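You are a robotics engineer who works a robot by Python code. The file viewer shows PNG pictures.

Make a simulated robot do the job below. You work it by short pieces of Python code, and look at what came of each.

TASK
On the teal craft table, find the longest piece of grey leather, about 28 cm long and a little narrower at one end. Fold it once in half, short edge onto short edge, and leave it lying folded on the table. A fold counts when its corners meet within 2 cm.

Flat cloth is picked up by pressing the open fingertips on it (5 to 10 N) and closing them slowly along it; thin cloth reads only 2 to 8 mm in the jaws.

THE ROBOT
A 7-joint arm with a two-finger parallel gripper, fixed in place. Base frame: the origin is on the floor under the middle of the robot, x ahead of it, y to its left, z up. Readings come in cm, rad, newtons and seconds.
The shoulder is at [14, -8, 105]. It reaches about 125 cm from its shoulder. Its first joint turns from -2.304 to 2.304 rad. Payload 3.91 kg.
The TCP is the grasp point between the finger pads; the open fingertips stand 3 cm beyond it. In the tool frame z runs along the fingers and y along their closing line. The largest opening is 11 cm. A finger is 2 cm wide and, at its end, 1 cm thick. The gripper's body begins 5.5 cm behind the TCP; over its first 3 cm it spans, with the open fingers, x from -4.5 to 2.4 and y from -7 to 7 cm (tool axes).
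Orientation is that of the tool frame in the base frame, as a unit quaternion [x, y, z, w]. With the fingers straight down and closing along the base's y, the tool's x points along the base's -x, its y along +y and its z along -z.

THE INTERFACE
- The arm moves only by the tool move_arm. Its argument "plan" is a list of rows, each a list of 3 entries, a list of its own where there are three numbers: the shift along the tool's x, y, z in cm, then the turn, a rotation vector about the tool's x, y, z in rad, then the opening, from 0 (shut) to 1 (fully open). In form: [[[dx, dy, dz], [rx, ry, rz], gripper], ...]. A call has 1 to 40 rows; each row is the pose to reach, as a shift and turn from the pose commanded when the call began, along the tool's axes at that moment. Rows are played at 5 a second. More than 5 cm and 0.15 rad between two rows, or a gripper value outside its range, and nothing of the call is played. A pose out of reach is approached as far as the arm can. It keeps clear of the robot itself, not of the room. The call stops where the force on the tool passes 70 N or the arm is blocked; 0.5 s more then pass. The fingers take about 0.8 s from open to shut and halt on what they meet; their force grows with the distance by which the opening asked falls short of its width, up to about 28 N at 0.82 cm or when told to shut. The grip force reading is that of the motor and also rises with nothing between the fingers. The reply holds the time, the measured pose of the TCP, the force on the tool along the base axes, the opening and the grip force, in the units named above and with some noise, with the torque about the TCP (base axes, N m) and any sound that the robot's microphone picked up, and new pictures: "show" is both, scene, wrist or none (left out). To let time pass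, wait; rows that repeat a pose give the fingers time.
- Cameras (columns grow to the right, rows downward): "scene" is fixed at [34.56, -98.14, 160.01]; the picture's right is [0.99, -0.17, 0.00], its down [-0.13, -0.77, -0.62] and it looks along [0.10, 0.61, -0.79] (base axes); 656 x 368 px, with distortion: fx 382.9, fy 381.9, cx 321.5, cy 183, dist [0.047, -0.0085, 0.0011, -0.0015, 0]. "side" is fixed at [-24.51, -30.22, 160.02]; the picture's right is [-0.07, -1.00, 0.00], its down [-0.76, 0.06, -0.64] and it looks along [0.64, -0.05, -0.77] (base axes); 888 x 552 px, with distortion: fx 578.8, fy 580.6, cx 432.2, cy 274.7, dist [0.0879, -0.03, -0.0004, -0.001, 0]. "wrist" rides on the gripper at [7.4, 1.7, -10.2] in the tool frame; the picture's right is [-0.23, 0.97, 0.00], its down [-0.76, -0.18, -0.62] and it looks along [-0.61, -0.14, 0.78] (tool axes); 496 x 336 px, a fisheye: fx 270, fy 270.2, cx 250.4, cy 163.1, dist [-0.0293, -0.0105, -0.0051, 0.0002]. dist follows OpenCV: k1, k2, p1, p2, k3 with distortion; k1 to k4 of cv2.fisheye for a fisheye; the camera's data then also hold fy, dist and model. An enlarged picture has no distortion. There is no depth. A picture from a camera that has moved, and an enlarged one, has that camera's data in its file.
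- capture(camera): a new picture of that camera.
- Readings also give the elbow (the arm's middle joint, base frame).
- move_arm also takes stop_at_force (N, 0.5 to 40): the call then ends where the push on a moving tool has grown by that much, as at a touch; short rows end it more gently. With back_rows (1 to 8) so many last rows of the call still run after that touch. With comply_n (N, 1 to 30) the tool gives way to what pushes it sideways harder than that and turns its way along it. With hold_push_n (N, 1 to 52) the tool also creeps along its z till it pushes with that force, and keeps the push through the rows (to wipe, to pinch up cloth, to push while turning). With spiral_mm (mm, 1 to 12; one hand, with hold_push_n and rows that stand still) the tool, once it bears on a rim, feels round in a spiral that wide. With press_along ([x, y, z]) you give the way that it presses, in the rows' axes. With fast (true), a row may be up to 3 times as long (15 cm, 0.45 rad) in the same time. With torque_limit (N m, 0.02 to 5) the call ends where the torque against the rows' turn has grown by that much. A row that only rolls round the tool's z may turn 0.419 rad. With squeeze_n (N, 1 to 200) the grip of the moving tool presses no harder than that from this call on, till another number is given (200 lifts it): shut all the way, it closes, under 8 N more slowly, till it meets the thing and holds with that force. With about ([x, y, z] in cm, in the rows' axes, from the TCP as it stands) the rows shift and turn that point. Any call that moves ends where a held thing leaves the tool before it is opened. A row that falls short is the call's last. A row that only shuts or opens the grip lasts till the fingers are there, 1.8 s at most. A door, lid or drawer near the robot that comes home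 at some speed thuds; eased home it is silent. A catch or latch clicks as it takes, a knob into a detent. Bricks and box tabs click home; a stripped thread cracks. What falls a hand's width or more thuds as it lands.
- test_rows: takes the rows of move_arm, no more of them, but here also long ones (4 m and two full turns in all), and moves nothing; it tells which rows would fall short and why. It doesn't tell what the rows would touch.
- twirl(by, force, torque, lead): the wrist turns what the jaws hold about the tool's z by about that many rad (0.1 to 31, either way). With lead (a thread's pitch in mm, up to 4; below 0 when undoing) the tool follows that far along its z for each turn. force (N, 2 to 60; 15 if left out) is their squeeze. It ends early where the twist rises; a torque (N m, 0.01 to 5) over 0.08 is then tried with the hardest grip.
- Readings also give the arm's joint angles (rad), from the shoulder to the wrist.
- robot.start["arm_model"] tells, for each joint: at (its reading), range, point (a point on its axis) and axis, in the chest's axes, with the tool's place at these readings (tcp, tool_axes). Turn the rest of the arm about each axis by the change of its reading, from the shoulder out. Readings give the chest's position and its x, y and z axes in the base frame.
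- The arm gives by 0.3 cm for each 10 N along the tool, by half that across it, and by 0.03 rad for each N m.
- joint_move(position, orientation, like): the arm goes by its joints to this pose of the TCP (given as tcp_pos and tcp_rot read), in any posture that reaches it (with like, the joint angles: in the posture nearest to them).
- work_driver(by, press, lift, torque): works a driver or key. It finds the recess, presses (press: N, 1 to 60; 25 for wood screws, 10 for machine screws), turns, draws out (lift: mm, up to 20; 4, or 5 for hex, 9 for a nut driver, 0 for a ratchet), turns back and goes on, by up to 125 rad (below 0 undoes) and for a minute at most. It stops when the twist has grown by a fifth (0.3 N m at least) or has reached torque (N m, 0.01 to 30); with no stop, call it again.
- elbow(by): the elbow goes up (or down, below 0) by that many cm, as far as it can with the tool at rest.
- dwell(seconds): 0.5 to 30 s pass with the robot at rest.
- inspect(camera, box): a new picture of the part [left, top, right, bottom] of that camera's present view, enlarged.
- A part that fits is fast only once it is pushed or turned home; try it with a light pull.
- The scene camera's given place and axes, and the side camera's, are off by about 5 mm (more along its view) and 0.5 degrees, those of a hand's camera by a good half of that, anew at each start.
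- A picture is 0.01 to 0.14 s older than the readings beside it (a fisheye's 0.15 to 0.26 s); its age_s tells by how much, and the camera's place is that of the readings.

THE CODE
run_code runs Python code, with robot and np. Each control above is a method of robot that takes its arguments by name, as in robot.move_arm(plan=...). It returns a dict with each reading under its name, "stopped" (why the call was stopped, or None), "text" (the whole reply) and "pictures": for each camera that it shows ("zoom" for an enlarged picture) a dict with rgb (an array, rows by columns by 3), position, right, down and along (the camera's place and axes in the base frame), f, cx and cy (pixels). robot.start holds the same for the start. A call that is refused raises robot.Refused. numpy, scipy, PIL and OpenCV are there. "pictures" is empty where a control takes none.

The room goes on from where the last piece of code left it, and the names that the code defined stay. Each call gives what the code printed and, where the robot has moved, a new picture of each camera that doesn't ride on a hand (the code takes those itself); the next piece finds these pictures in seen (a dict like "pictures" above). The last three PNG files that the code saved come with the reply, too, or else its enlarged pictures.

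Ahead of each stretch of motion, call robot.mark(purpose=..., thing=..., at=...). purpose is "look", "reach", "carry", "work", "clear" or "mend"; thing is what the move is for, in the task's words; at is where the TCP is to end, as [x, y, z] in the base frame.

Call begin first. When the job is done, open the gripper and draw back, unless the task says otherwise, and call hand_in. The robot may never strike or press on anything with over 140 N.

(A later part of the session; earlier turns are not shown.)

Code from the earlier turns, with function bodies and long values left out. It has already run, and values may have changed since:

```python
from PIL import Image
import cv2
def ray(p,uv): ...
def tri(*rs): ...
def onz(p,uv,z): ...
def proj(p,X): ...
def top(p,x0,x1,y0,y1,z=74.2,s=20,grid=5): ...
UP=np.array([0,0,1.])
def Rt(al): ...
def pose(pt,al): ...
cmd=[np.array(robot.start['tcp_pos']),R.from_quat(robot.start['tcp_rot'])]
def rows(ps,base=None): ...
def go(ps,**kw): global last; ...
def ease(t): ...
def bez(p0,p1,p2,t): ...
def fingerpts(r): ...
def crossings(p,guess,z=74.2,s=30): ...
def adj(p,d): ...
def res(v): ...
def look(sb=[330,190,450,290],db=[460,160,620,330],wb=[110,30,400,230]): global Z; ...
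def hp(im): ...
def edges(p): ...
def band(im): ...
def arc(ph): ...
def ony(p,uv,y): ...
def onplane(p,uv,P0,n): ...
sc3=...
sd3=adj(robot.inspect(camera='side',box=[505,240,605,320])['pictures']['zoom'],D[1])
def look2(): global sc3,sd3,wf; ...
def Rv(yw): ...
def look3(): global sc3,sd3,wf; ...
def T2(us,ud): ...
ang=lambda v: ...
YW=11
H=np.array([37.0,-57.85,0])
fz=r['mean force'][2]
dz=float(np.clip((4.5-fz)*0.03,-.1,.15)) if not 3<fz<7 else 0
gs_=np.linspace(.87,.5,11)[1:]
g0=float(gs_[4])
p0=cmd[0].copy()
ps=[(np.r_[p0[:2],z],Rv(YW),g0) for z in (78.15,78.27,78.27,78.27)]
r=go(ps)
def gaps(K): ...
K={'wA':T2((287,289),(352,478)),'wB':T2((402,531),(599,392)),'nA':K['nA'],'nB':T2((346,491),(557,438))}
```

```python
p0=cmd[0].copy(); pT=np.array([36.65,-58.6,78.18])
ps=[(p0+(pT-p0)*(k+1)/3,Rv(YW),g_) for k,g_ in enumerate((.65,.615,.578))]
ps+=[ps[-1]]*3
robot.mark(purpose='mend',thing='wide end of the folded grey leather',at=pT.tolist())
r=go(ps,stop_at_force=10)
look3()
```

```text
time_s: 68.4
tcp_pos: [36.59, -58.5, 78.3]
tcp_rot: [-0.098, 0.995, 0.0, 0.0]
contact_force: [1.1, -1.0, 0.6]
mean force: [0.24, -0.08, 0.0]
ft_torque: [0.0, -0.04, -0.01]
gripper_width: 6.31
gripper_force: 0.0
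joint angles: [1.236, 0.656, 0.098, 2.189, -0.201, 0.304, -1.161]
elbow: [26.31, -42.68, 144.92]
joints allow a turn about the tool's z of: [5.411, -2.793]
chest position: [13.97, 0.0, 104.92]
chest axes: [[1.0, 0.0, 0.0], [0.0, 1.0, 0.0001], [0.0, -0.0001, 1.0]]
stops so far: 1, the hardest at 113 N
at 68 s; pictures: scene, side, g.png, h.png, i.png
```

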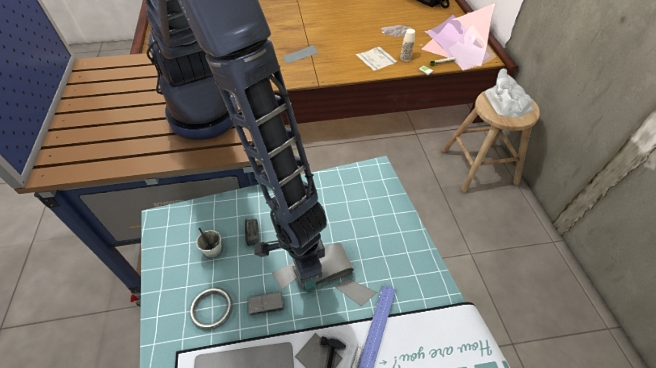

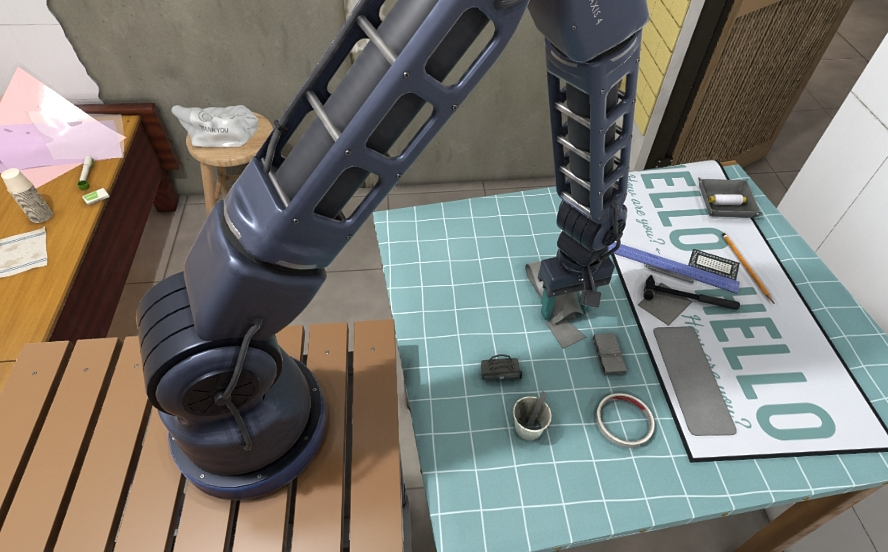

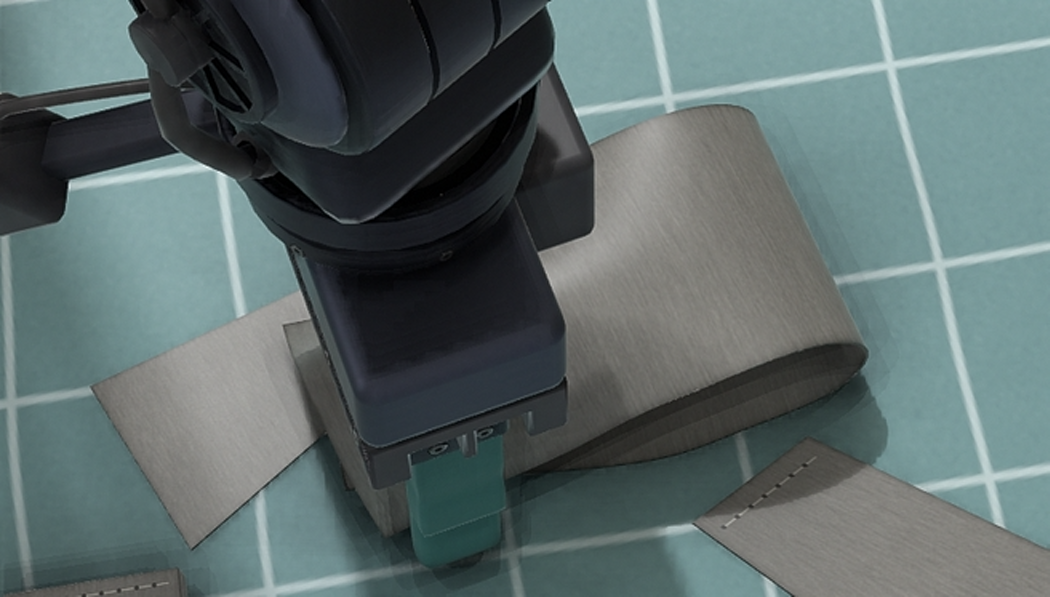

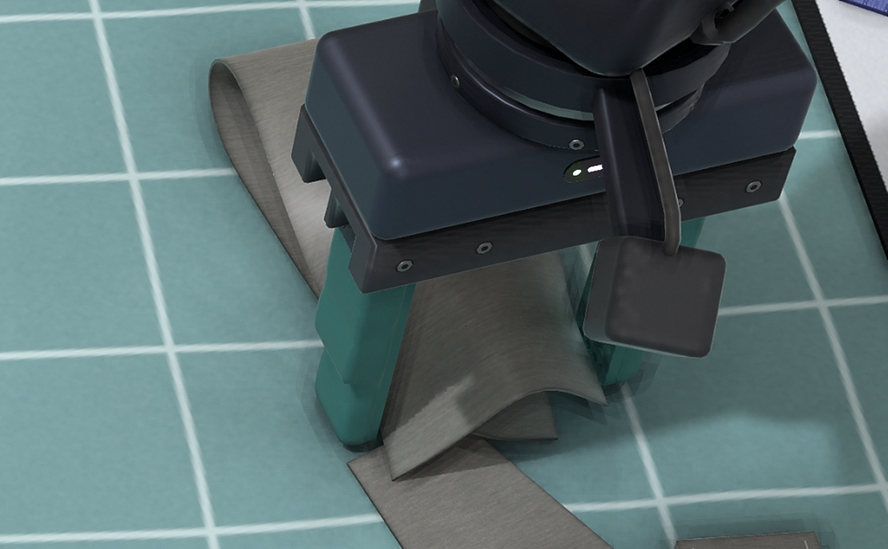

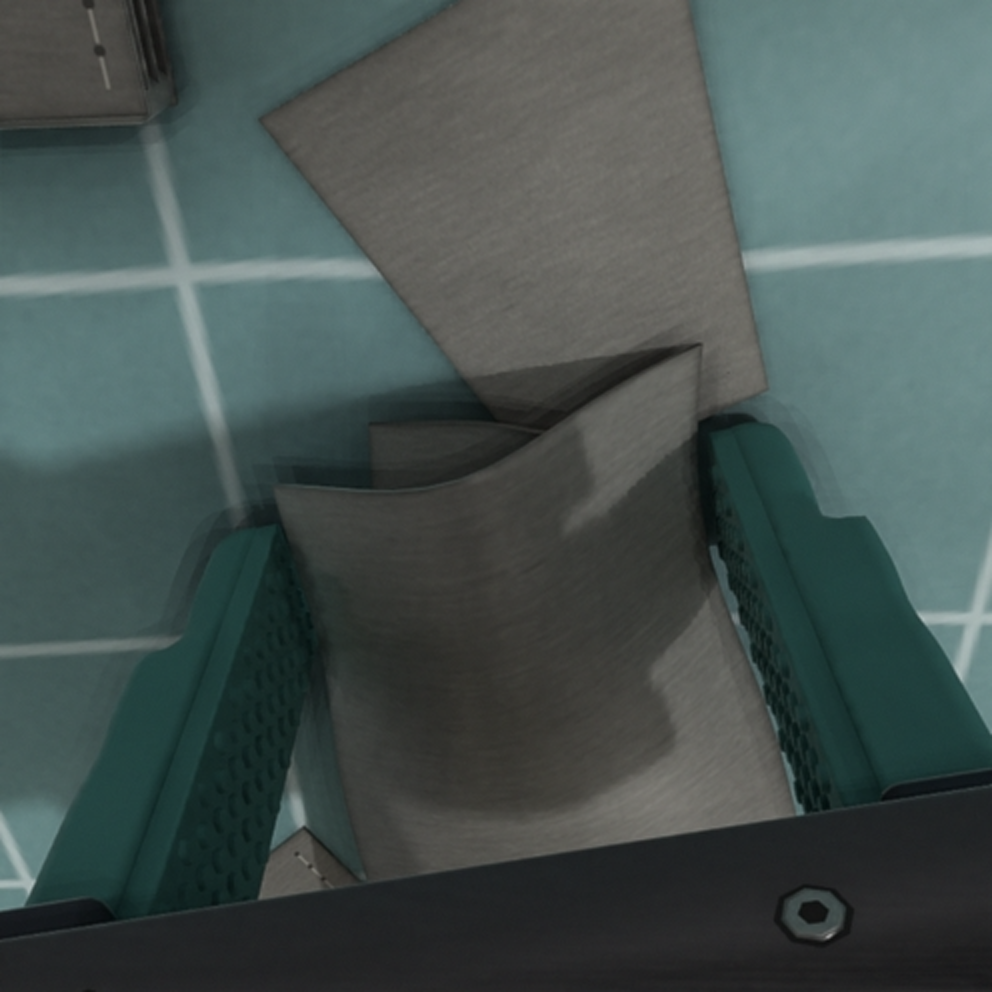

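```python
K={'wA':T2((283,324),(393,480)),'wB':T2((387,537),(606,404)),'nA':K['nA'],'nB':T2((346,491),(557,438))}
gaps(K)
robot.mark(purpose='clear',thing='wide end of the folded grey leather',at=cmd[0].tolist())
r=go([(cmd[0],cmd[1],g_) for g_ in (.613,.648,.648,.648)])
look3()
```

```text
wA [ 33.78 -55.96  75.1 ]
wB [ 35.66 -62.02  75.22]
nA [ 34.63 -57.08  75.1 ]
nB [ 34.83 -60.57  74.98]
wA nA [-0.85  1.12 -0.01] 1.41
wB nB [ 0.83 -1.45  0.24] 1.69
wA wB [-1.88  6.07 -0.13] 6.35
nA nB [-0.2   3.5   0.12] 3.51
time_s: 69.6
tcp_pos: [36.6, -58.52, 78.25]
tcp_rot: [-0.098, 0.995, 0.0, 0.0]
contact_force: [-0.5, 0.7, -0.5]
mean force: [0.03, -0.12, 0.0]
ft_torque: [-0.02, -0.02, 0.02]
gripper_width: 7.18
gripper_force: 0.2
joint angles: [1.236, 0.658, 0.098, 2.189, -0.201, 0.304, -1.161]
elbow: [26.48, -42.24, 145.0]
joints allow a turn about the tool's z of: [5.411, -2.793]
chest position: [13.97, 0.0, 104.92]
chest axes: [[1.0, 0.0, 0.0], [0.0, 1.0, 0.0001], [0.0, -0.0001, 1.0]]
stops so far: 1, the hardest at 113 N
at 70 s; pictures: scene, side, g.png, h.png, i.png
```

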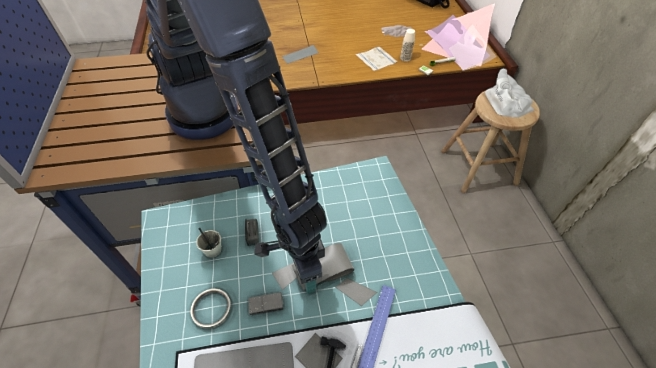

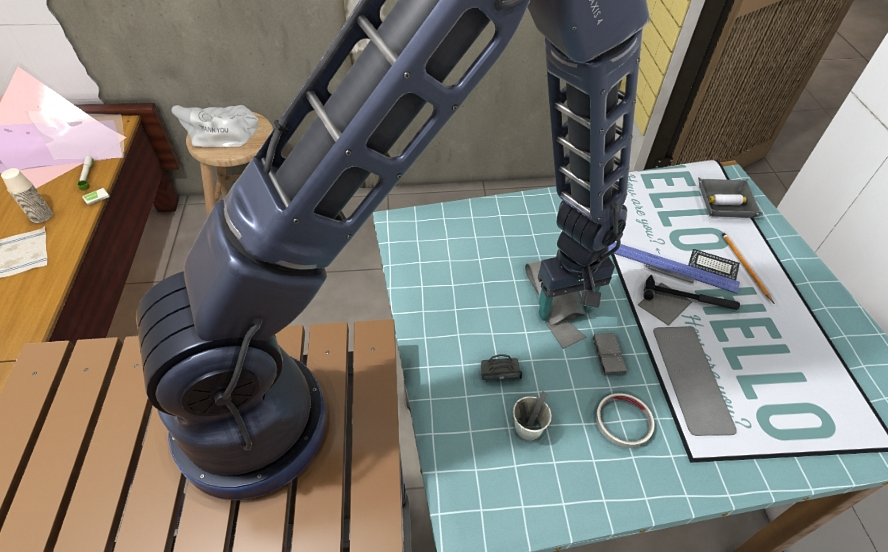

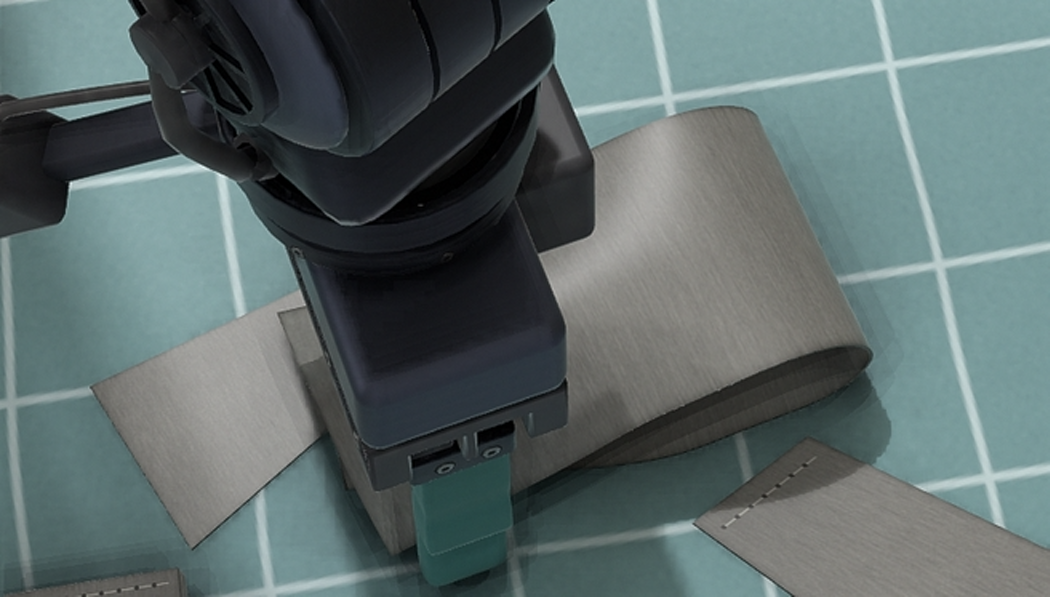

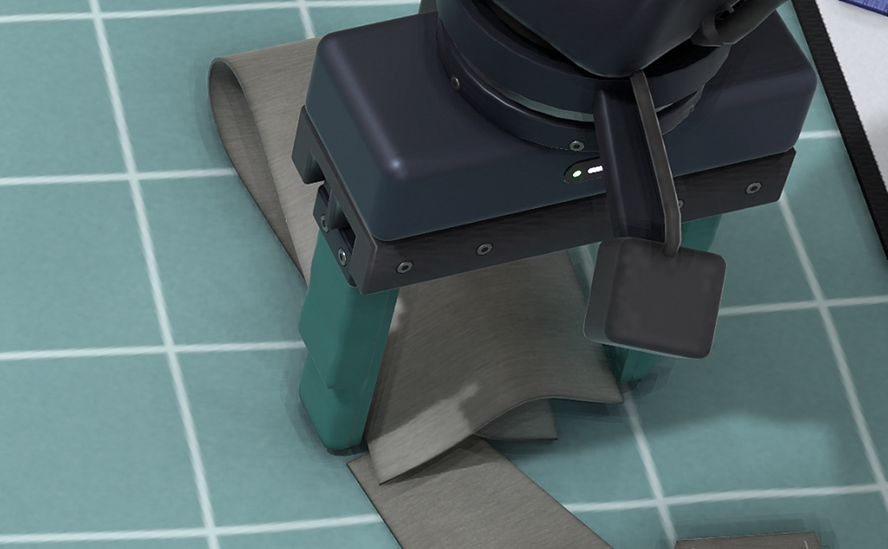

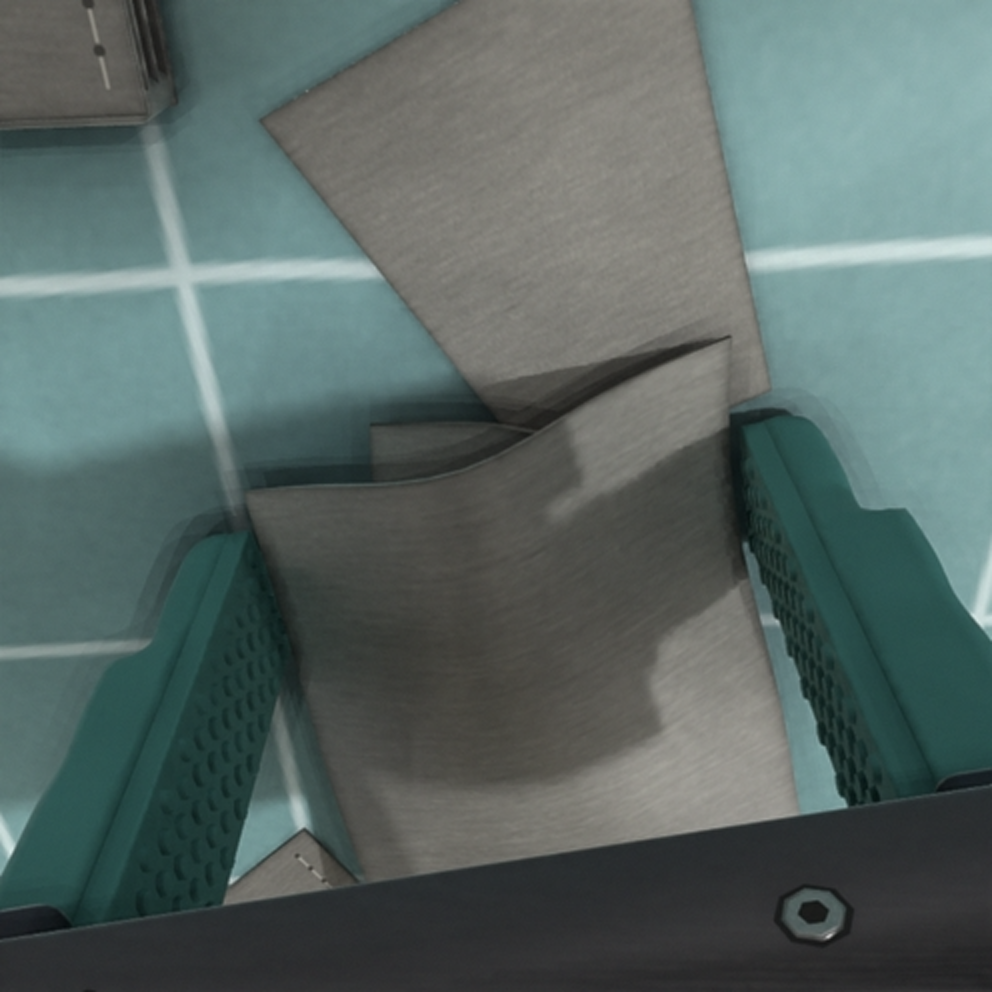

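```python
pT=np.array([36.65,-58.48,0])
ps=[(pT+UP*z,Rv(YW),g_) for z,g_ in ((78.18,.61),(78.18,.575),(78.2,.54),(78.25,.505),(78.4,.47),(78.6,.435),(78.8,.4),(78.95,.365),(79.1,.33),(79.15,.295))]
robot.mark(purpose='mend',thing='wide end of the folded grey leather',at=ps[-1][0].tolist())
r=go(ps,stop_at_force=10)
look3()
```

```text
time_s: 72.4
tcp_pos: [36.56, -58.4, 79.28]
tcp_rot: [-0.098, 0.995, 0.0, 0.0]
contact_force: [0.2, -0.5, -0.4]
ft_torque: [0.01, -0.01, 0.02]
gripper_width: 3.17
gripper_force: 0.3
joint angles: [1.239, 0.637, 0.103, 2.196, -0.199, 0.316, -1.161]
elbow: [26.12, -41.67, 146.0]
joints allow a turn about the tool's z of: [5.411, -2.793]
chest position: [13.97, 0.0, 104.92]
chest axes: [[1.0, 0.0, 0.0], [0.0, 1.0, 0.0001], [0.0, -0.0001, 1.0]]
stops so far: 1, the hardest at 113 N
at 72 s; pictures: scene, side, g.png, h.png, i.png
```

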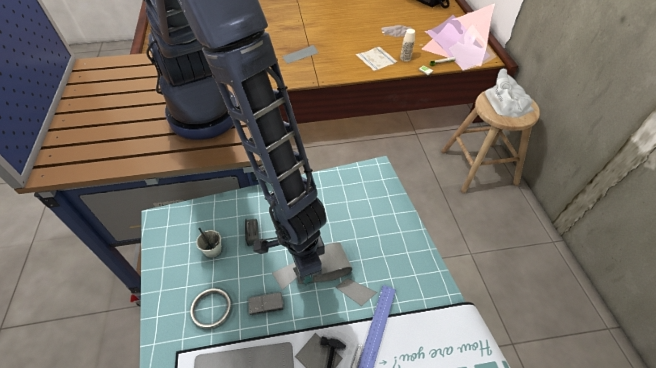

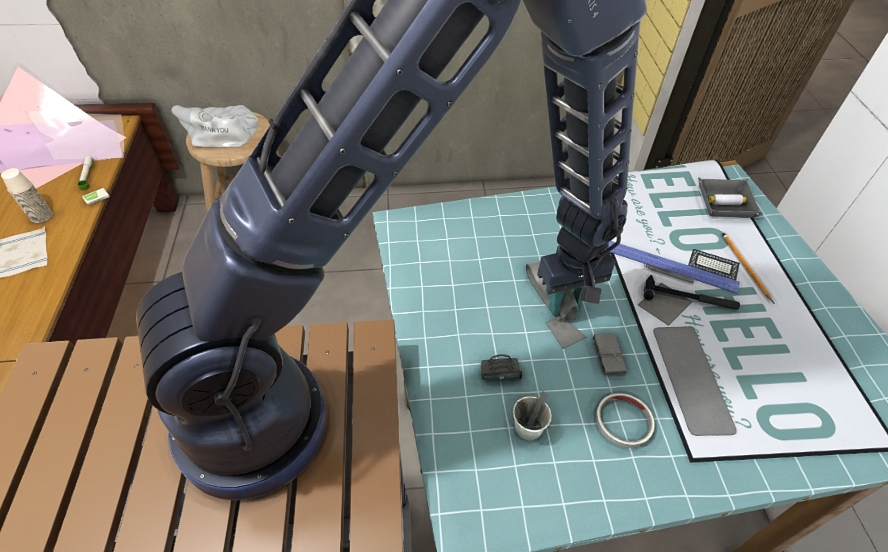

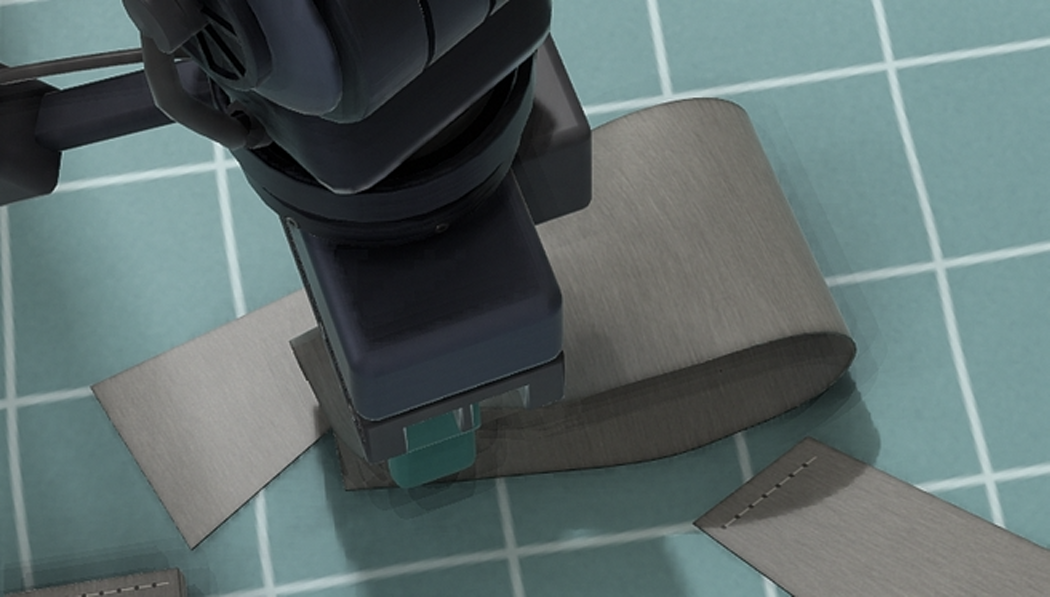

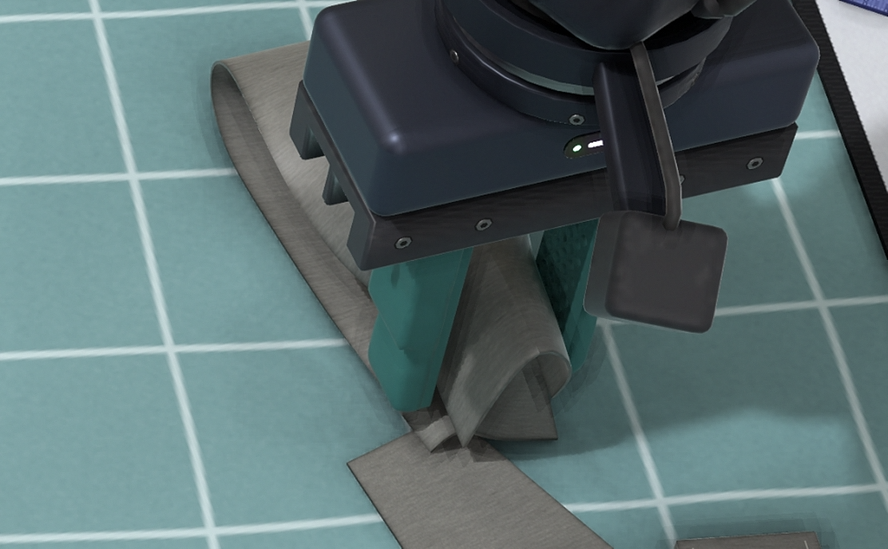

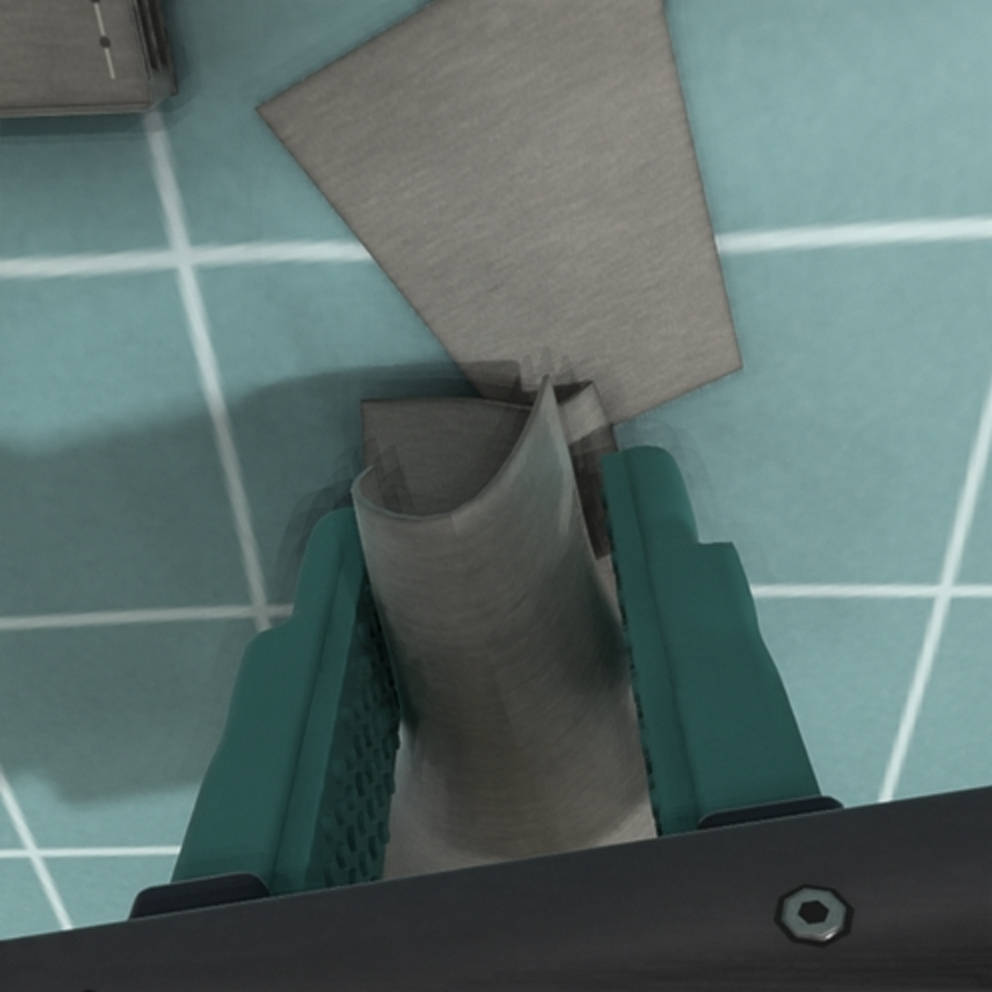

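```python
r=go([(cmd[0],cmd[1],g_) for g_ in (.22,.15,.08,0)])
r=robot.dwell(seconds=12); print(r['text'])
look3()
```

```text
time_s: 74.4
tcp_pos: [36.57, -58.43, 79.28]
tcp_rot: [-0.098, 0.995, 0.0, 0.0]
contact_force: [0.4, 0.2, 0.3]
mean force: [0.09, 0.07, 0.03]
ft_torque: [-0.01, -0.01, 0.01]
gripper_width: 0.26
gripper_force: 19.3
joint angles: [1.239, 0.639, 0.105, 2.194, -0.199, 0.318, -1.162]
elbow: [26.12, -41.67, 146.0]
joints allow a turn about the tool's z of: [5.411, -2.793]
chest position: [13.97, 0.0, 104.92]
chest axes: [[1.0, 0.0, 0.0], [0.0, 1.0, 0.0001], [0.0, -0.0001, 1.0]]
stops so far: 1, the hardest at 113 N
time_s: 86.4
tcp_pos: [36.57, -58.44, 79.28]
tcp_rot: [-0.098, 0.995, 0.0, 0.0]
contact_force: [0.5, -0.1, 1.4]
mean force: [0.0, 0.01, -0.05]
ft_torque: [0.02, -0.01, 0.0]
gripper_width: 0.26
gripper_force: 19.8
joint angles: [1.239, 0.639, 0.105, 2.194, -0.199, 0.318, -1.162]
elbow: [26.12, -41.67, 146.0]
chest position: [13.97, 0.0, 104.92]
chest axes: [[1.0, 0.0, 0.0], [0.0, 1.0, 0.0001], [0.0, -0.0001, 1.0]]
stops so far: 1, the hardest at 113 N
at 86 s; pictures: scene, side, g.png, h.png, i.png
```

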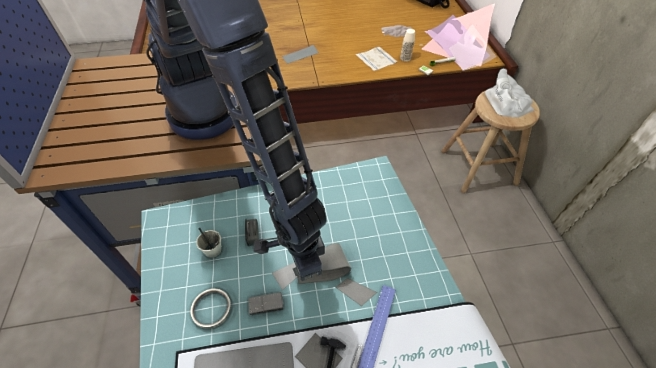

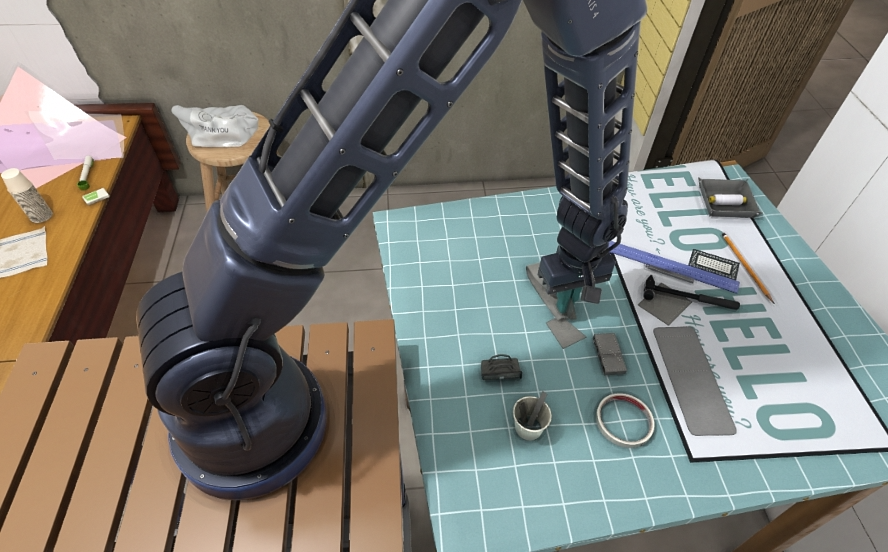

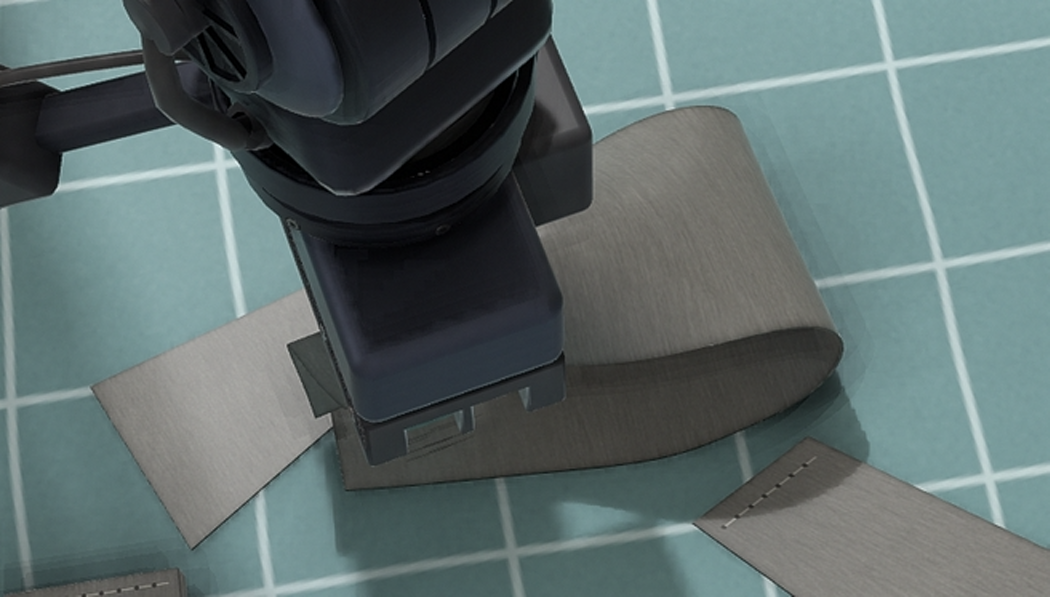

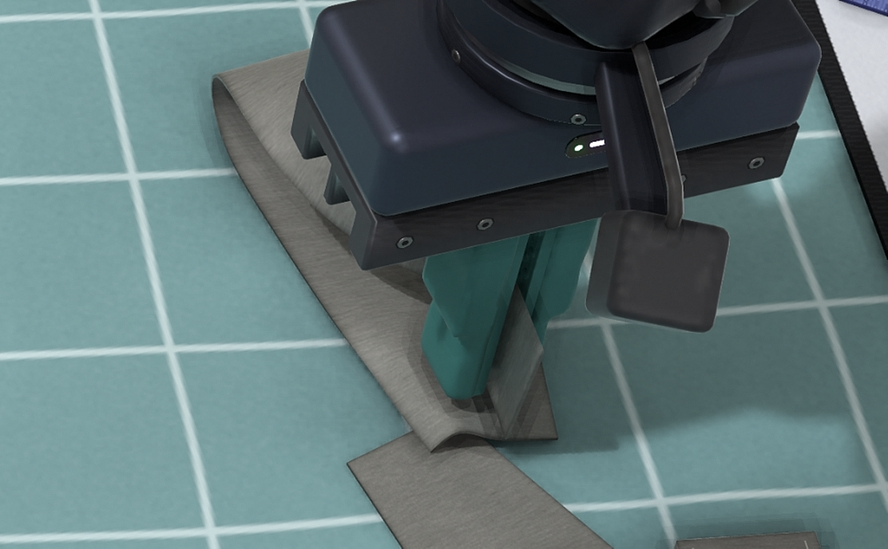

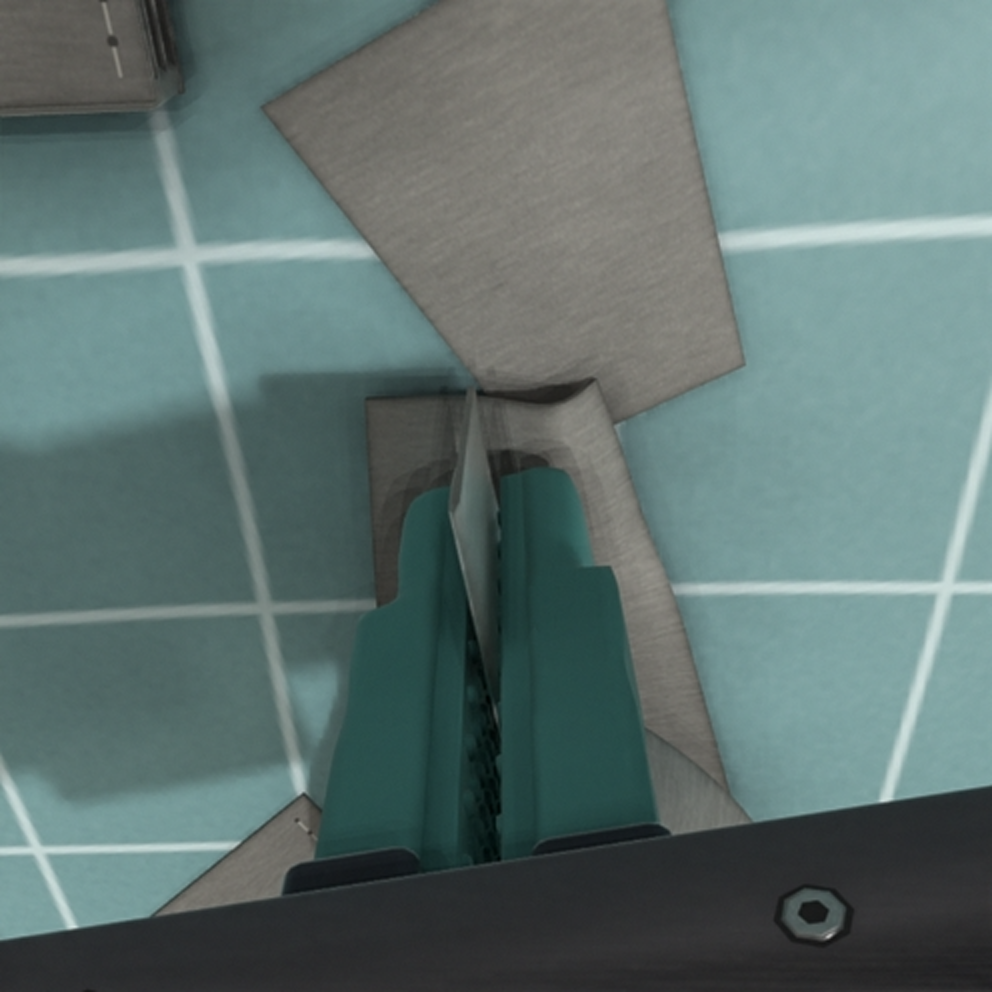

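```python
print(T2((315,418),(505,440)),T2((287,345),(543,350)))
ps=[(pT+UP*z,Rv(YW),g_) for z,g_ in ((79.15,.08),(79.15,.15),(79.15,.22),(79.15,.29),(79.15,.35),(79.05,.385),(78.85,.42),(78.65,.455),(78.45,.49),(78.3,.525),(78.2,.56),(78.2,.56),(78.2,.56))]
robot.mark(purpose='mend',thing='wide end of the folded grey leather',at=ps[-1][0].tolist())
r=go(ps,stop_at_force=10)
look3()
```

```text
[ 34.30354169 -58.92137562  75.79768435] [ 33.87803657 -59.00505133  80.1902748 ]
time_s: 95.8
tcp_pos: [36.62, -58.27, 78.38]
tcp_rot: [-0.097, 0.995, 0.0, 0.0]
contact_force: [0.3, -0.1, 0.3]
mean force: [0.12, -0.13, 0.26]
ft_torque: [0.01, -0.01, -0.04]
gripper_width: 6.1
gripper_force: 0.0
joint angles: [1.234, 0.656, 0.099, 2.19, -0.201, 0.304, -1.157]
elbow: [26.63, -42.45, 145.29]
joints allow a turn about the tool's z of: [5.411, -2.793]
chest position: [13.97, 0.0, 104.92]
chest axes: [[1.0, 0.0, 0.0], [0.0, 1.0, 0.0001], [0.0, -0.0001, 1.0]]
stops so far: 1, the hardest at 113 N
at 96 s; pictures: scene, side, g.png, h.png, i.png
```

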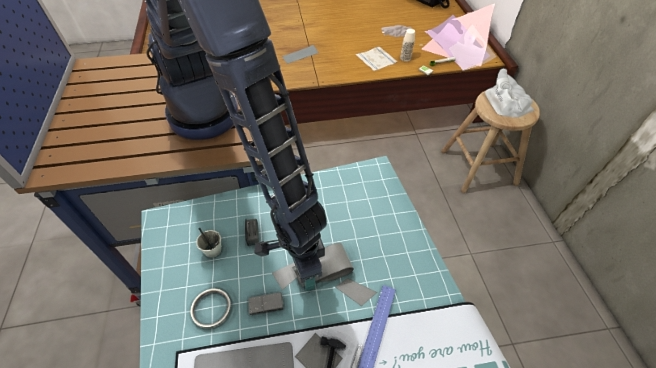

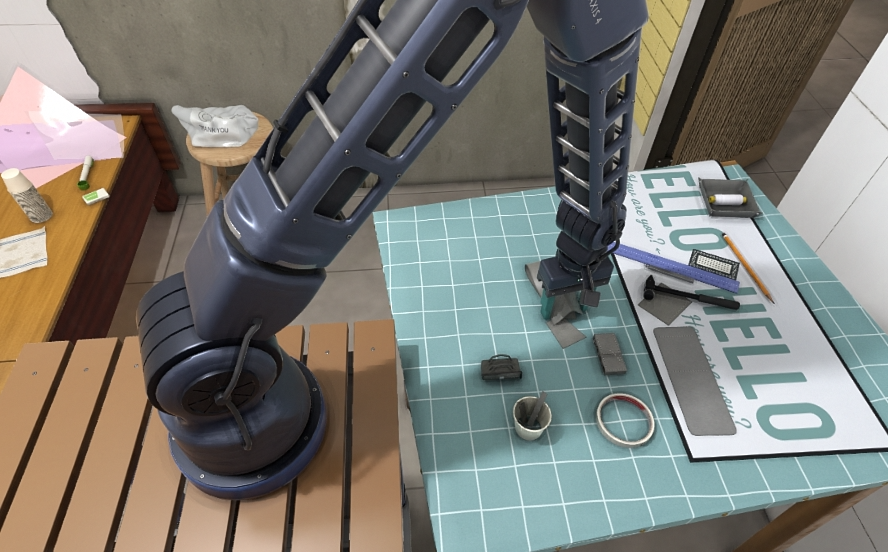

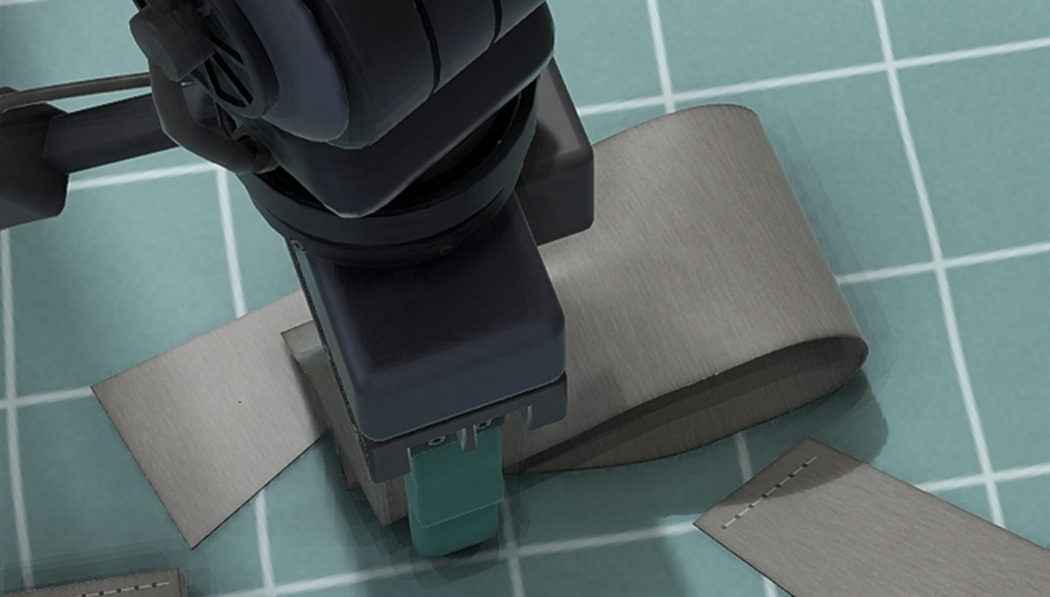

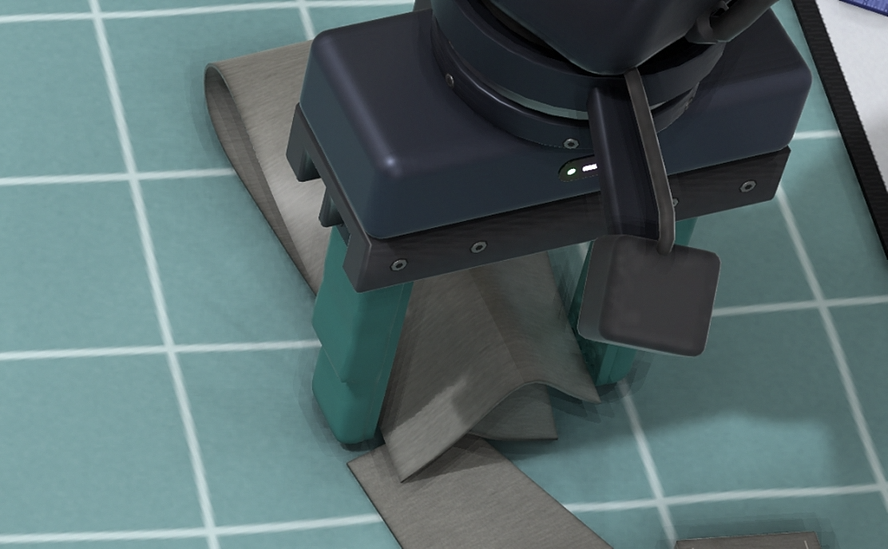

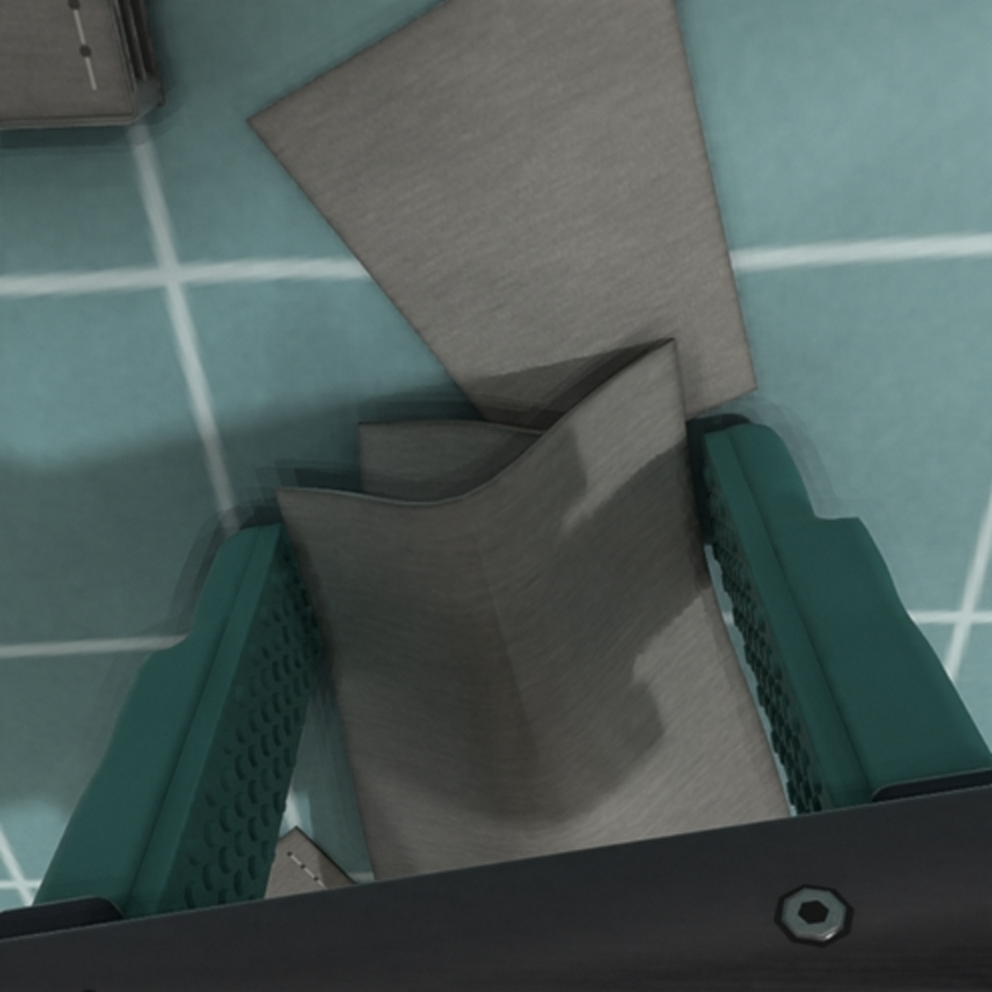

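```python
K={'wA':T2((281,334),(403,482)),'wB':T2((385,525),(599,401)),'nA':K['nA'],'nB':T2((346,491),(557,438))}
gaps(K)
robot.mark(purpose='clear',thing='wide end of the folded grey leather',at=cmd[0].tolist())
r=go([(cmd[0],cmd[1],g_) for g_ in (.595,.63,.665,.70,.70,.70)])
look3()
```

```text
wA [ 33.7  -56.21  75.08]
wB [ 35.65 -61.79  75.41]
nA [ 34.63 -57.08  75.1 ]
nB [ 34.83 -60.57  74.98]
wA nA [-0.93  0.87 -0.02] 1.27
wB nB [ 0.82 -1.22  0.42] 1.53
wA wB [-1.95  5.58 -0.32] 5.92
nA nB [-0.2   3.5   0.12] 3.51
time_s: 97.6
tcp_pos: [36.63, -58.29, 78.39]
tcp_rot: [-0.097, 0.995, 0.0, 0.0]
contact_force: [0.6, 1.1, 0.2]
mean force: [-0.18, 0.04, -0.02]
ft_torque: [-0.05, -0.02, 0.02]
gripper_width: 7.76
gripper_force: 0.1
joint angles: [1.234, 0.656, 0.099, 2.19, -0.201, 0.305, -1.159]
elbow: [26.08, -42.27, 145.05]
joints allow a turn about the tool's z of: [5.411, -2.793]
chest position: [13.97, 0.0, 104.92]
chest axes: [[1.0, 0.0, 0.0], [0.0, 1.0, 0.0001], [0.0, -0.0001, 1.0]]
stops so far: 1, the hardest at 113 N
at 98 s; pictures: scene, side, g.png, h.png, i.png
```

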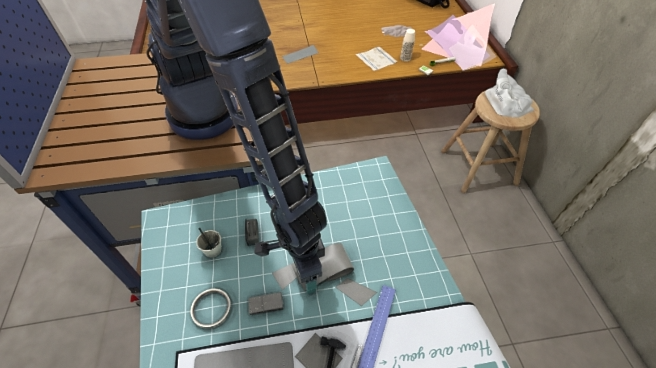

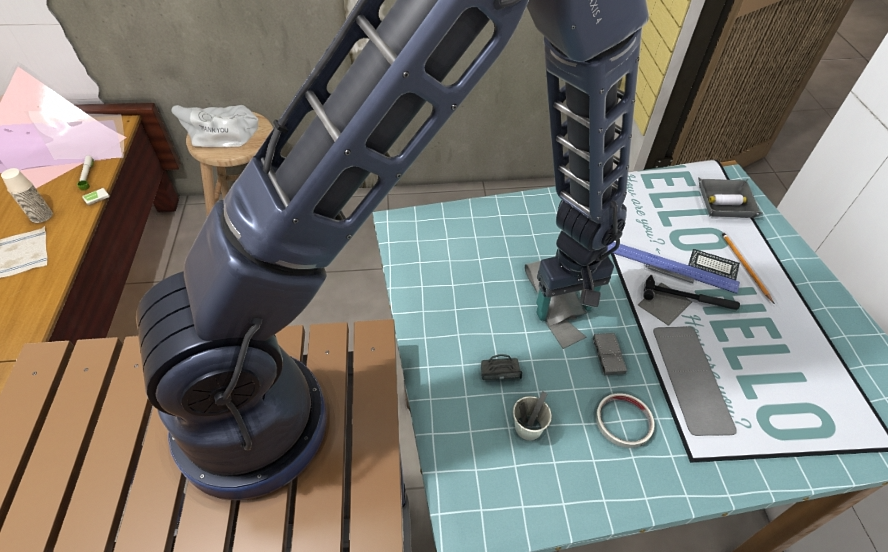

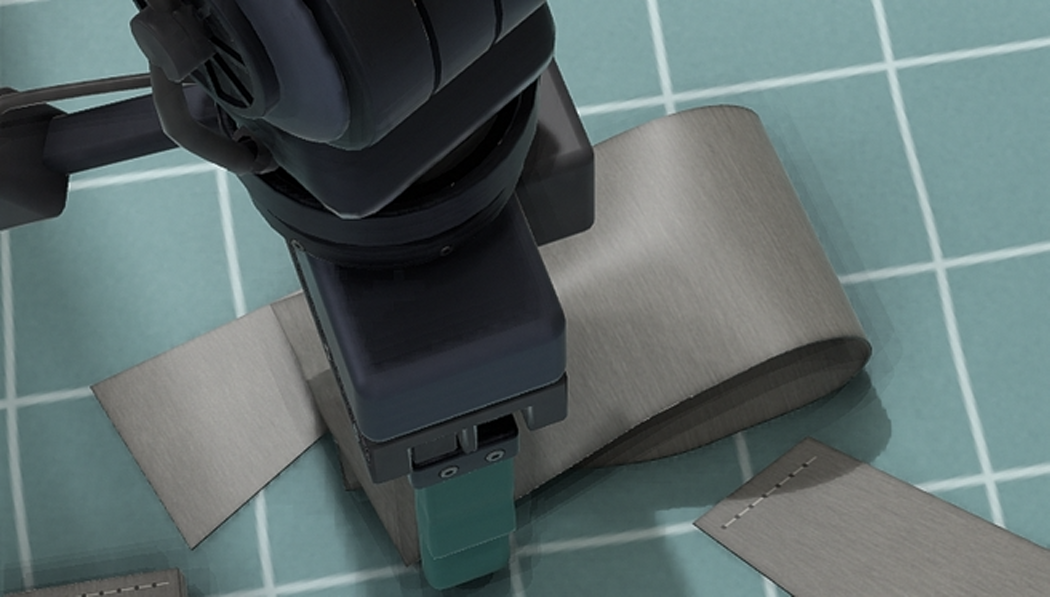

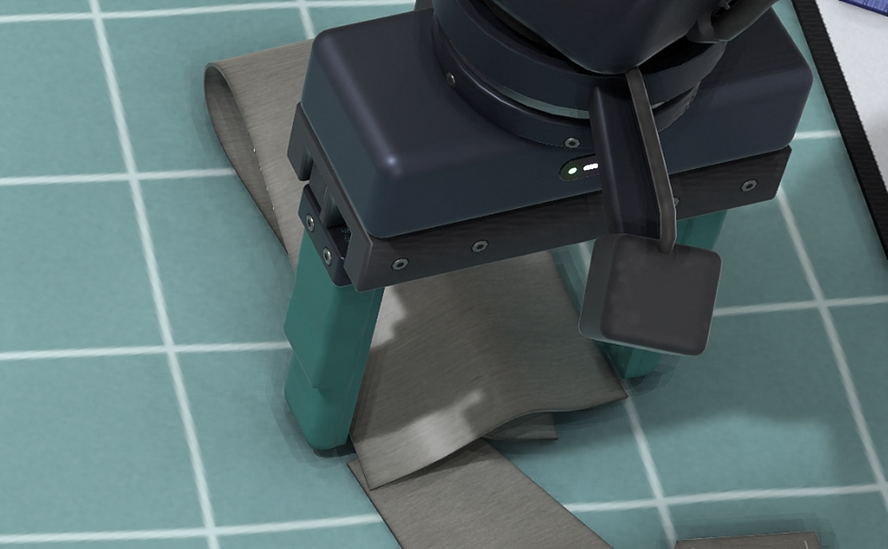

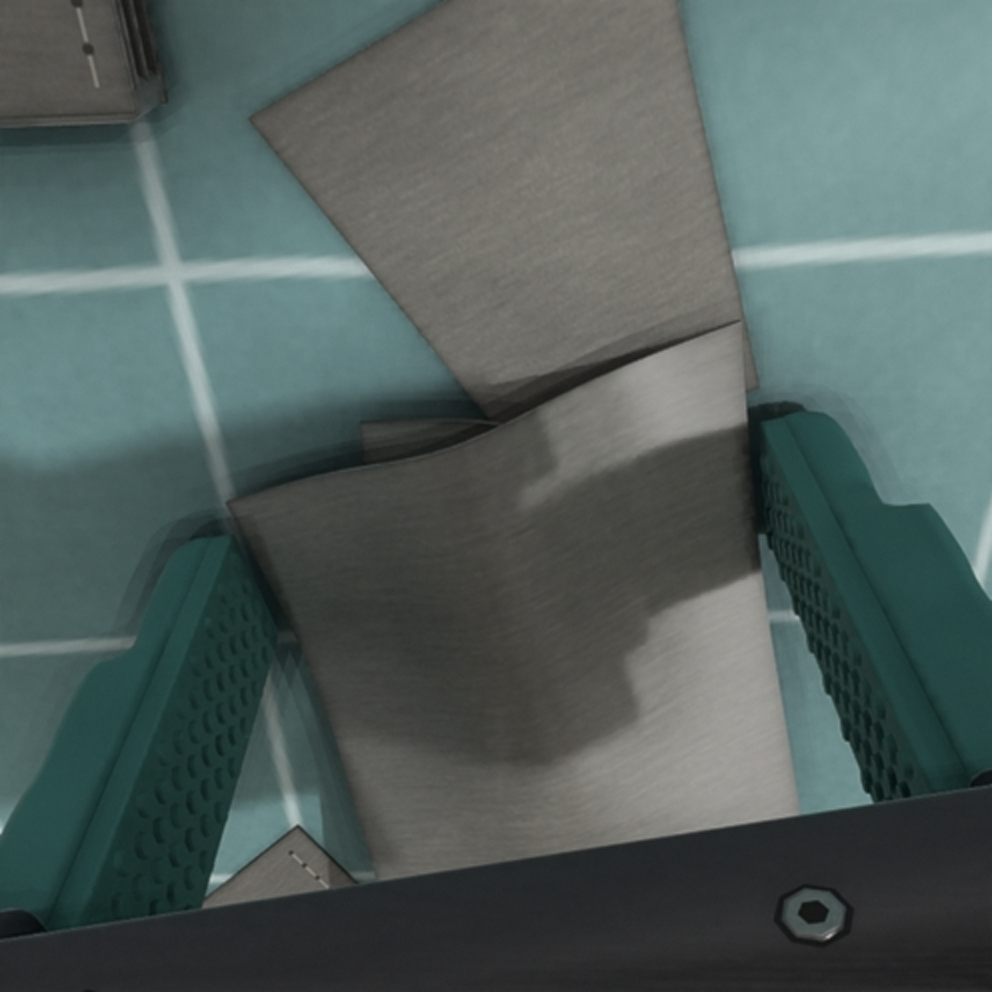

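```python
K={'wA':T2((271,305),(370,489)),'wB':T2((406,565),(626,397)),'nA':K['nA'],'nB':T2((346,491),(557,438))}
gaps(K)
print('apex',T2((309,382),(525,413)))
zz=robot.inspect(camera='wrist',box=[170,110,240,180])['pictures']['zoom']; Image.fromarray(cv2.resize(zz['rgb'],None,fx=1.5,fy=1.5,interpolation=cv2.INTER_CUBIC)).save('i.png')
zz=robot.inspect(camera='wrist',box=[275,85,345,155])['pictures']['zoom']; Image.fromarray(cv2.resize(zz['rgb'],None,fx=1.5,fy=1.5,interpolation=cv2.INTER_CUBIC)).save('j.png')
Image.fromarray(np.vstack([top(sd3,28,54,-66,-50,z=75.0,s=36,grid=2),top(sc3,28,54,-66,-50,z=75.0,s=36,grid=2)])).save('t.png')
```

```text
wA [ 33.56 -55.33  75.04]
wB [ 36.03 -62.7   74.97]
nA [ 34.63 -57.08  75.1 ]
nB [ 34.83 -60.57  74.98]
wA nA [-1.07  1.74 -0.06] 2.05
wB nB [ 1.2  -2.13 -0.01] 2.44
wA wB [-2.47  7.36  0.07] 7.77
nA nB [-0.2   3.5   0.12] 3.51
apex [ 34.11225527 -58.92668729  77.50436653]
at 98 s; pictures: i.png, j.png, t.png
```

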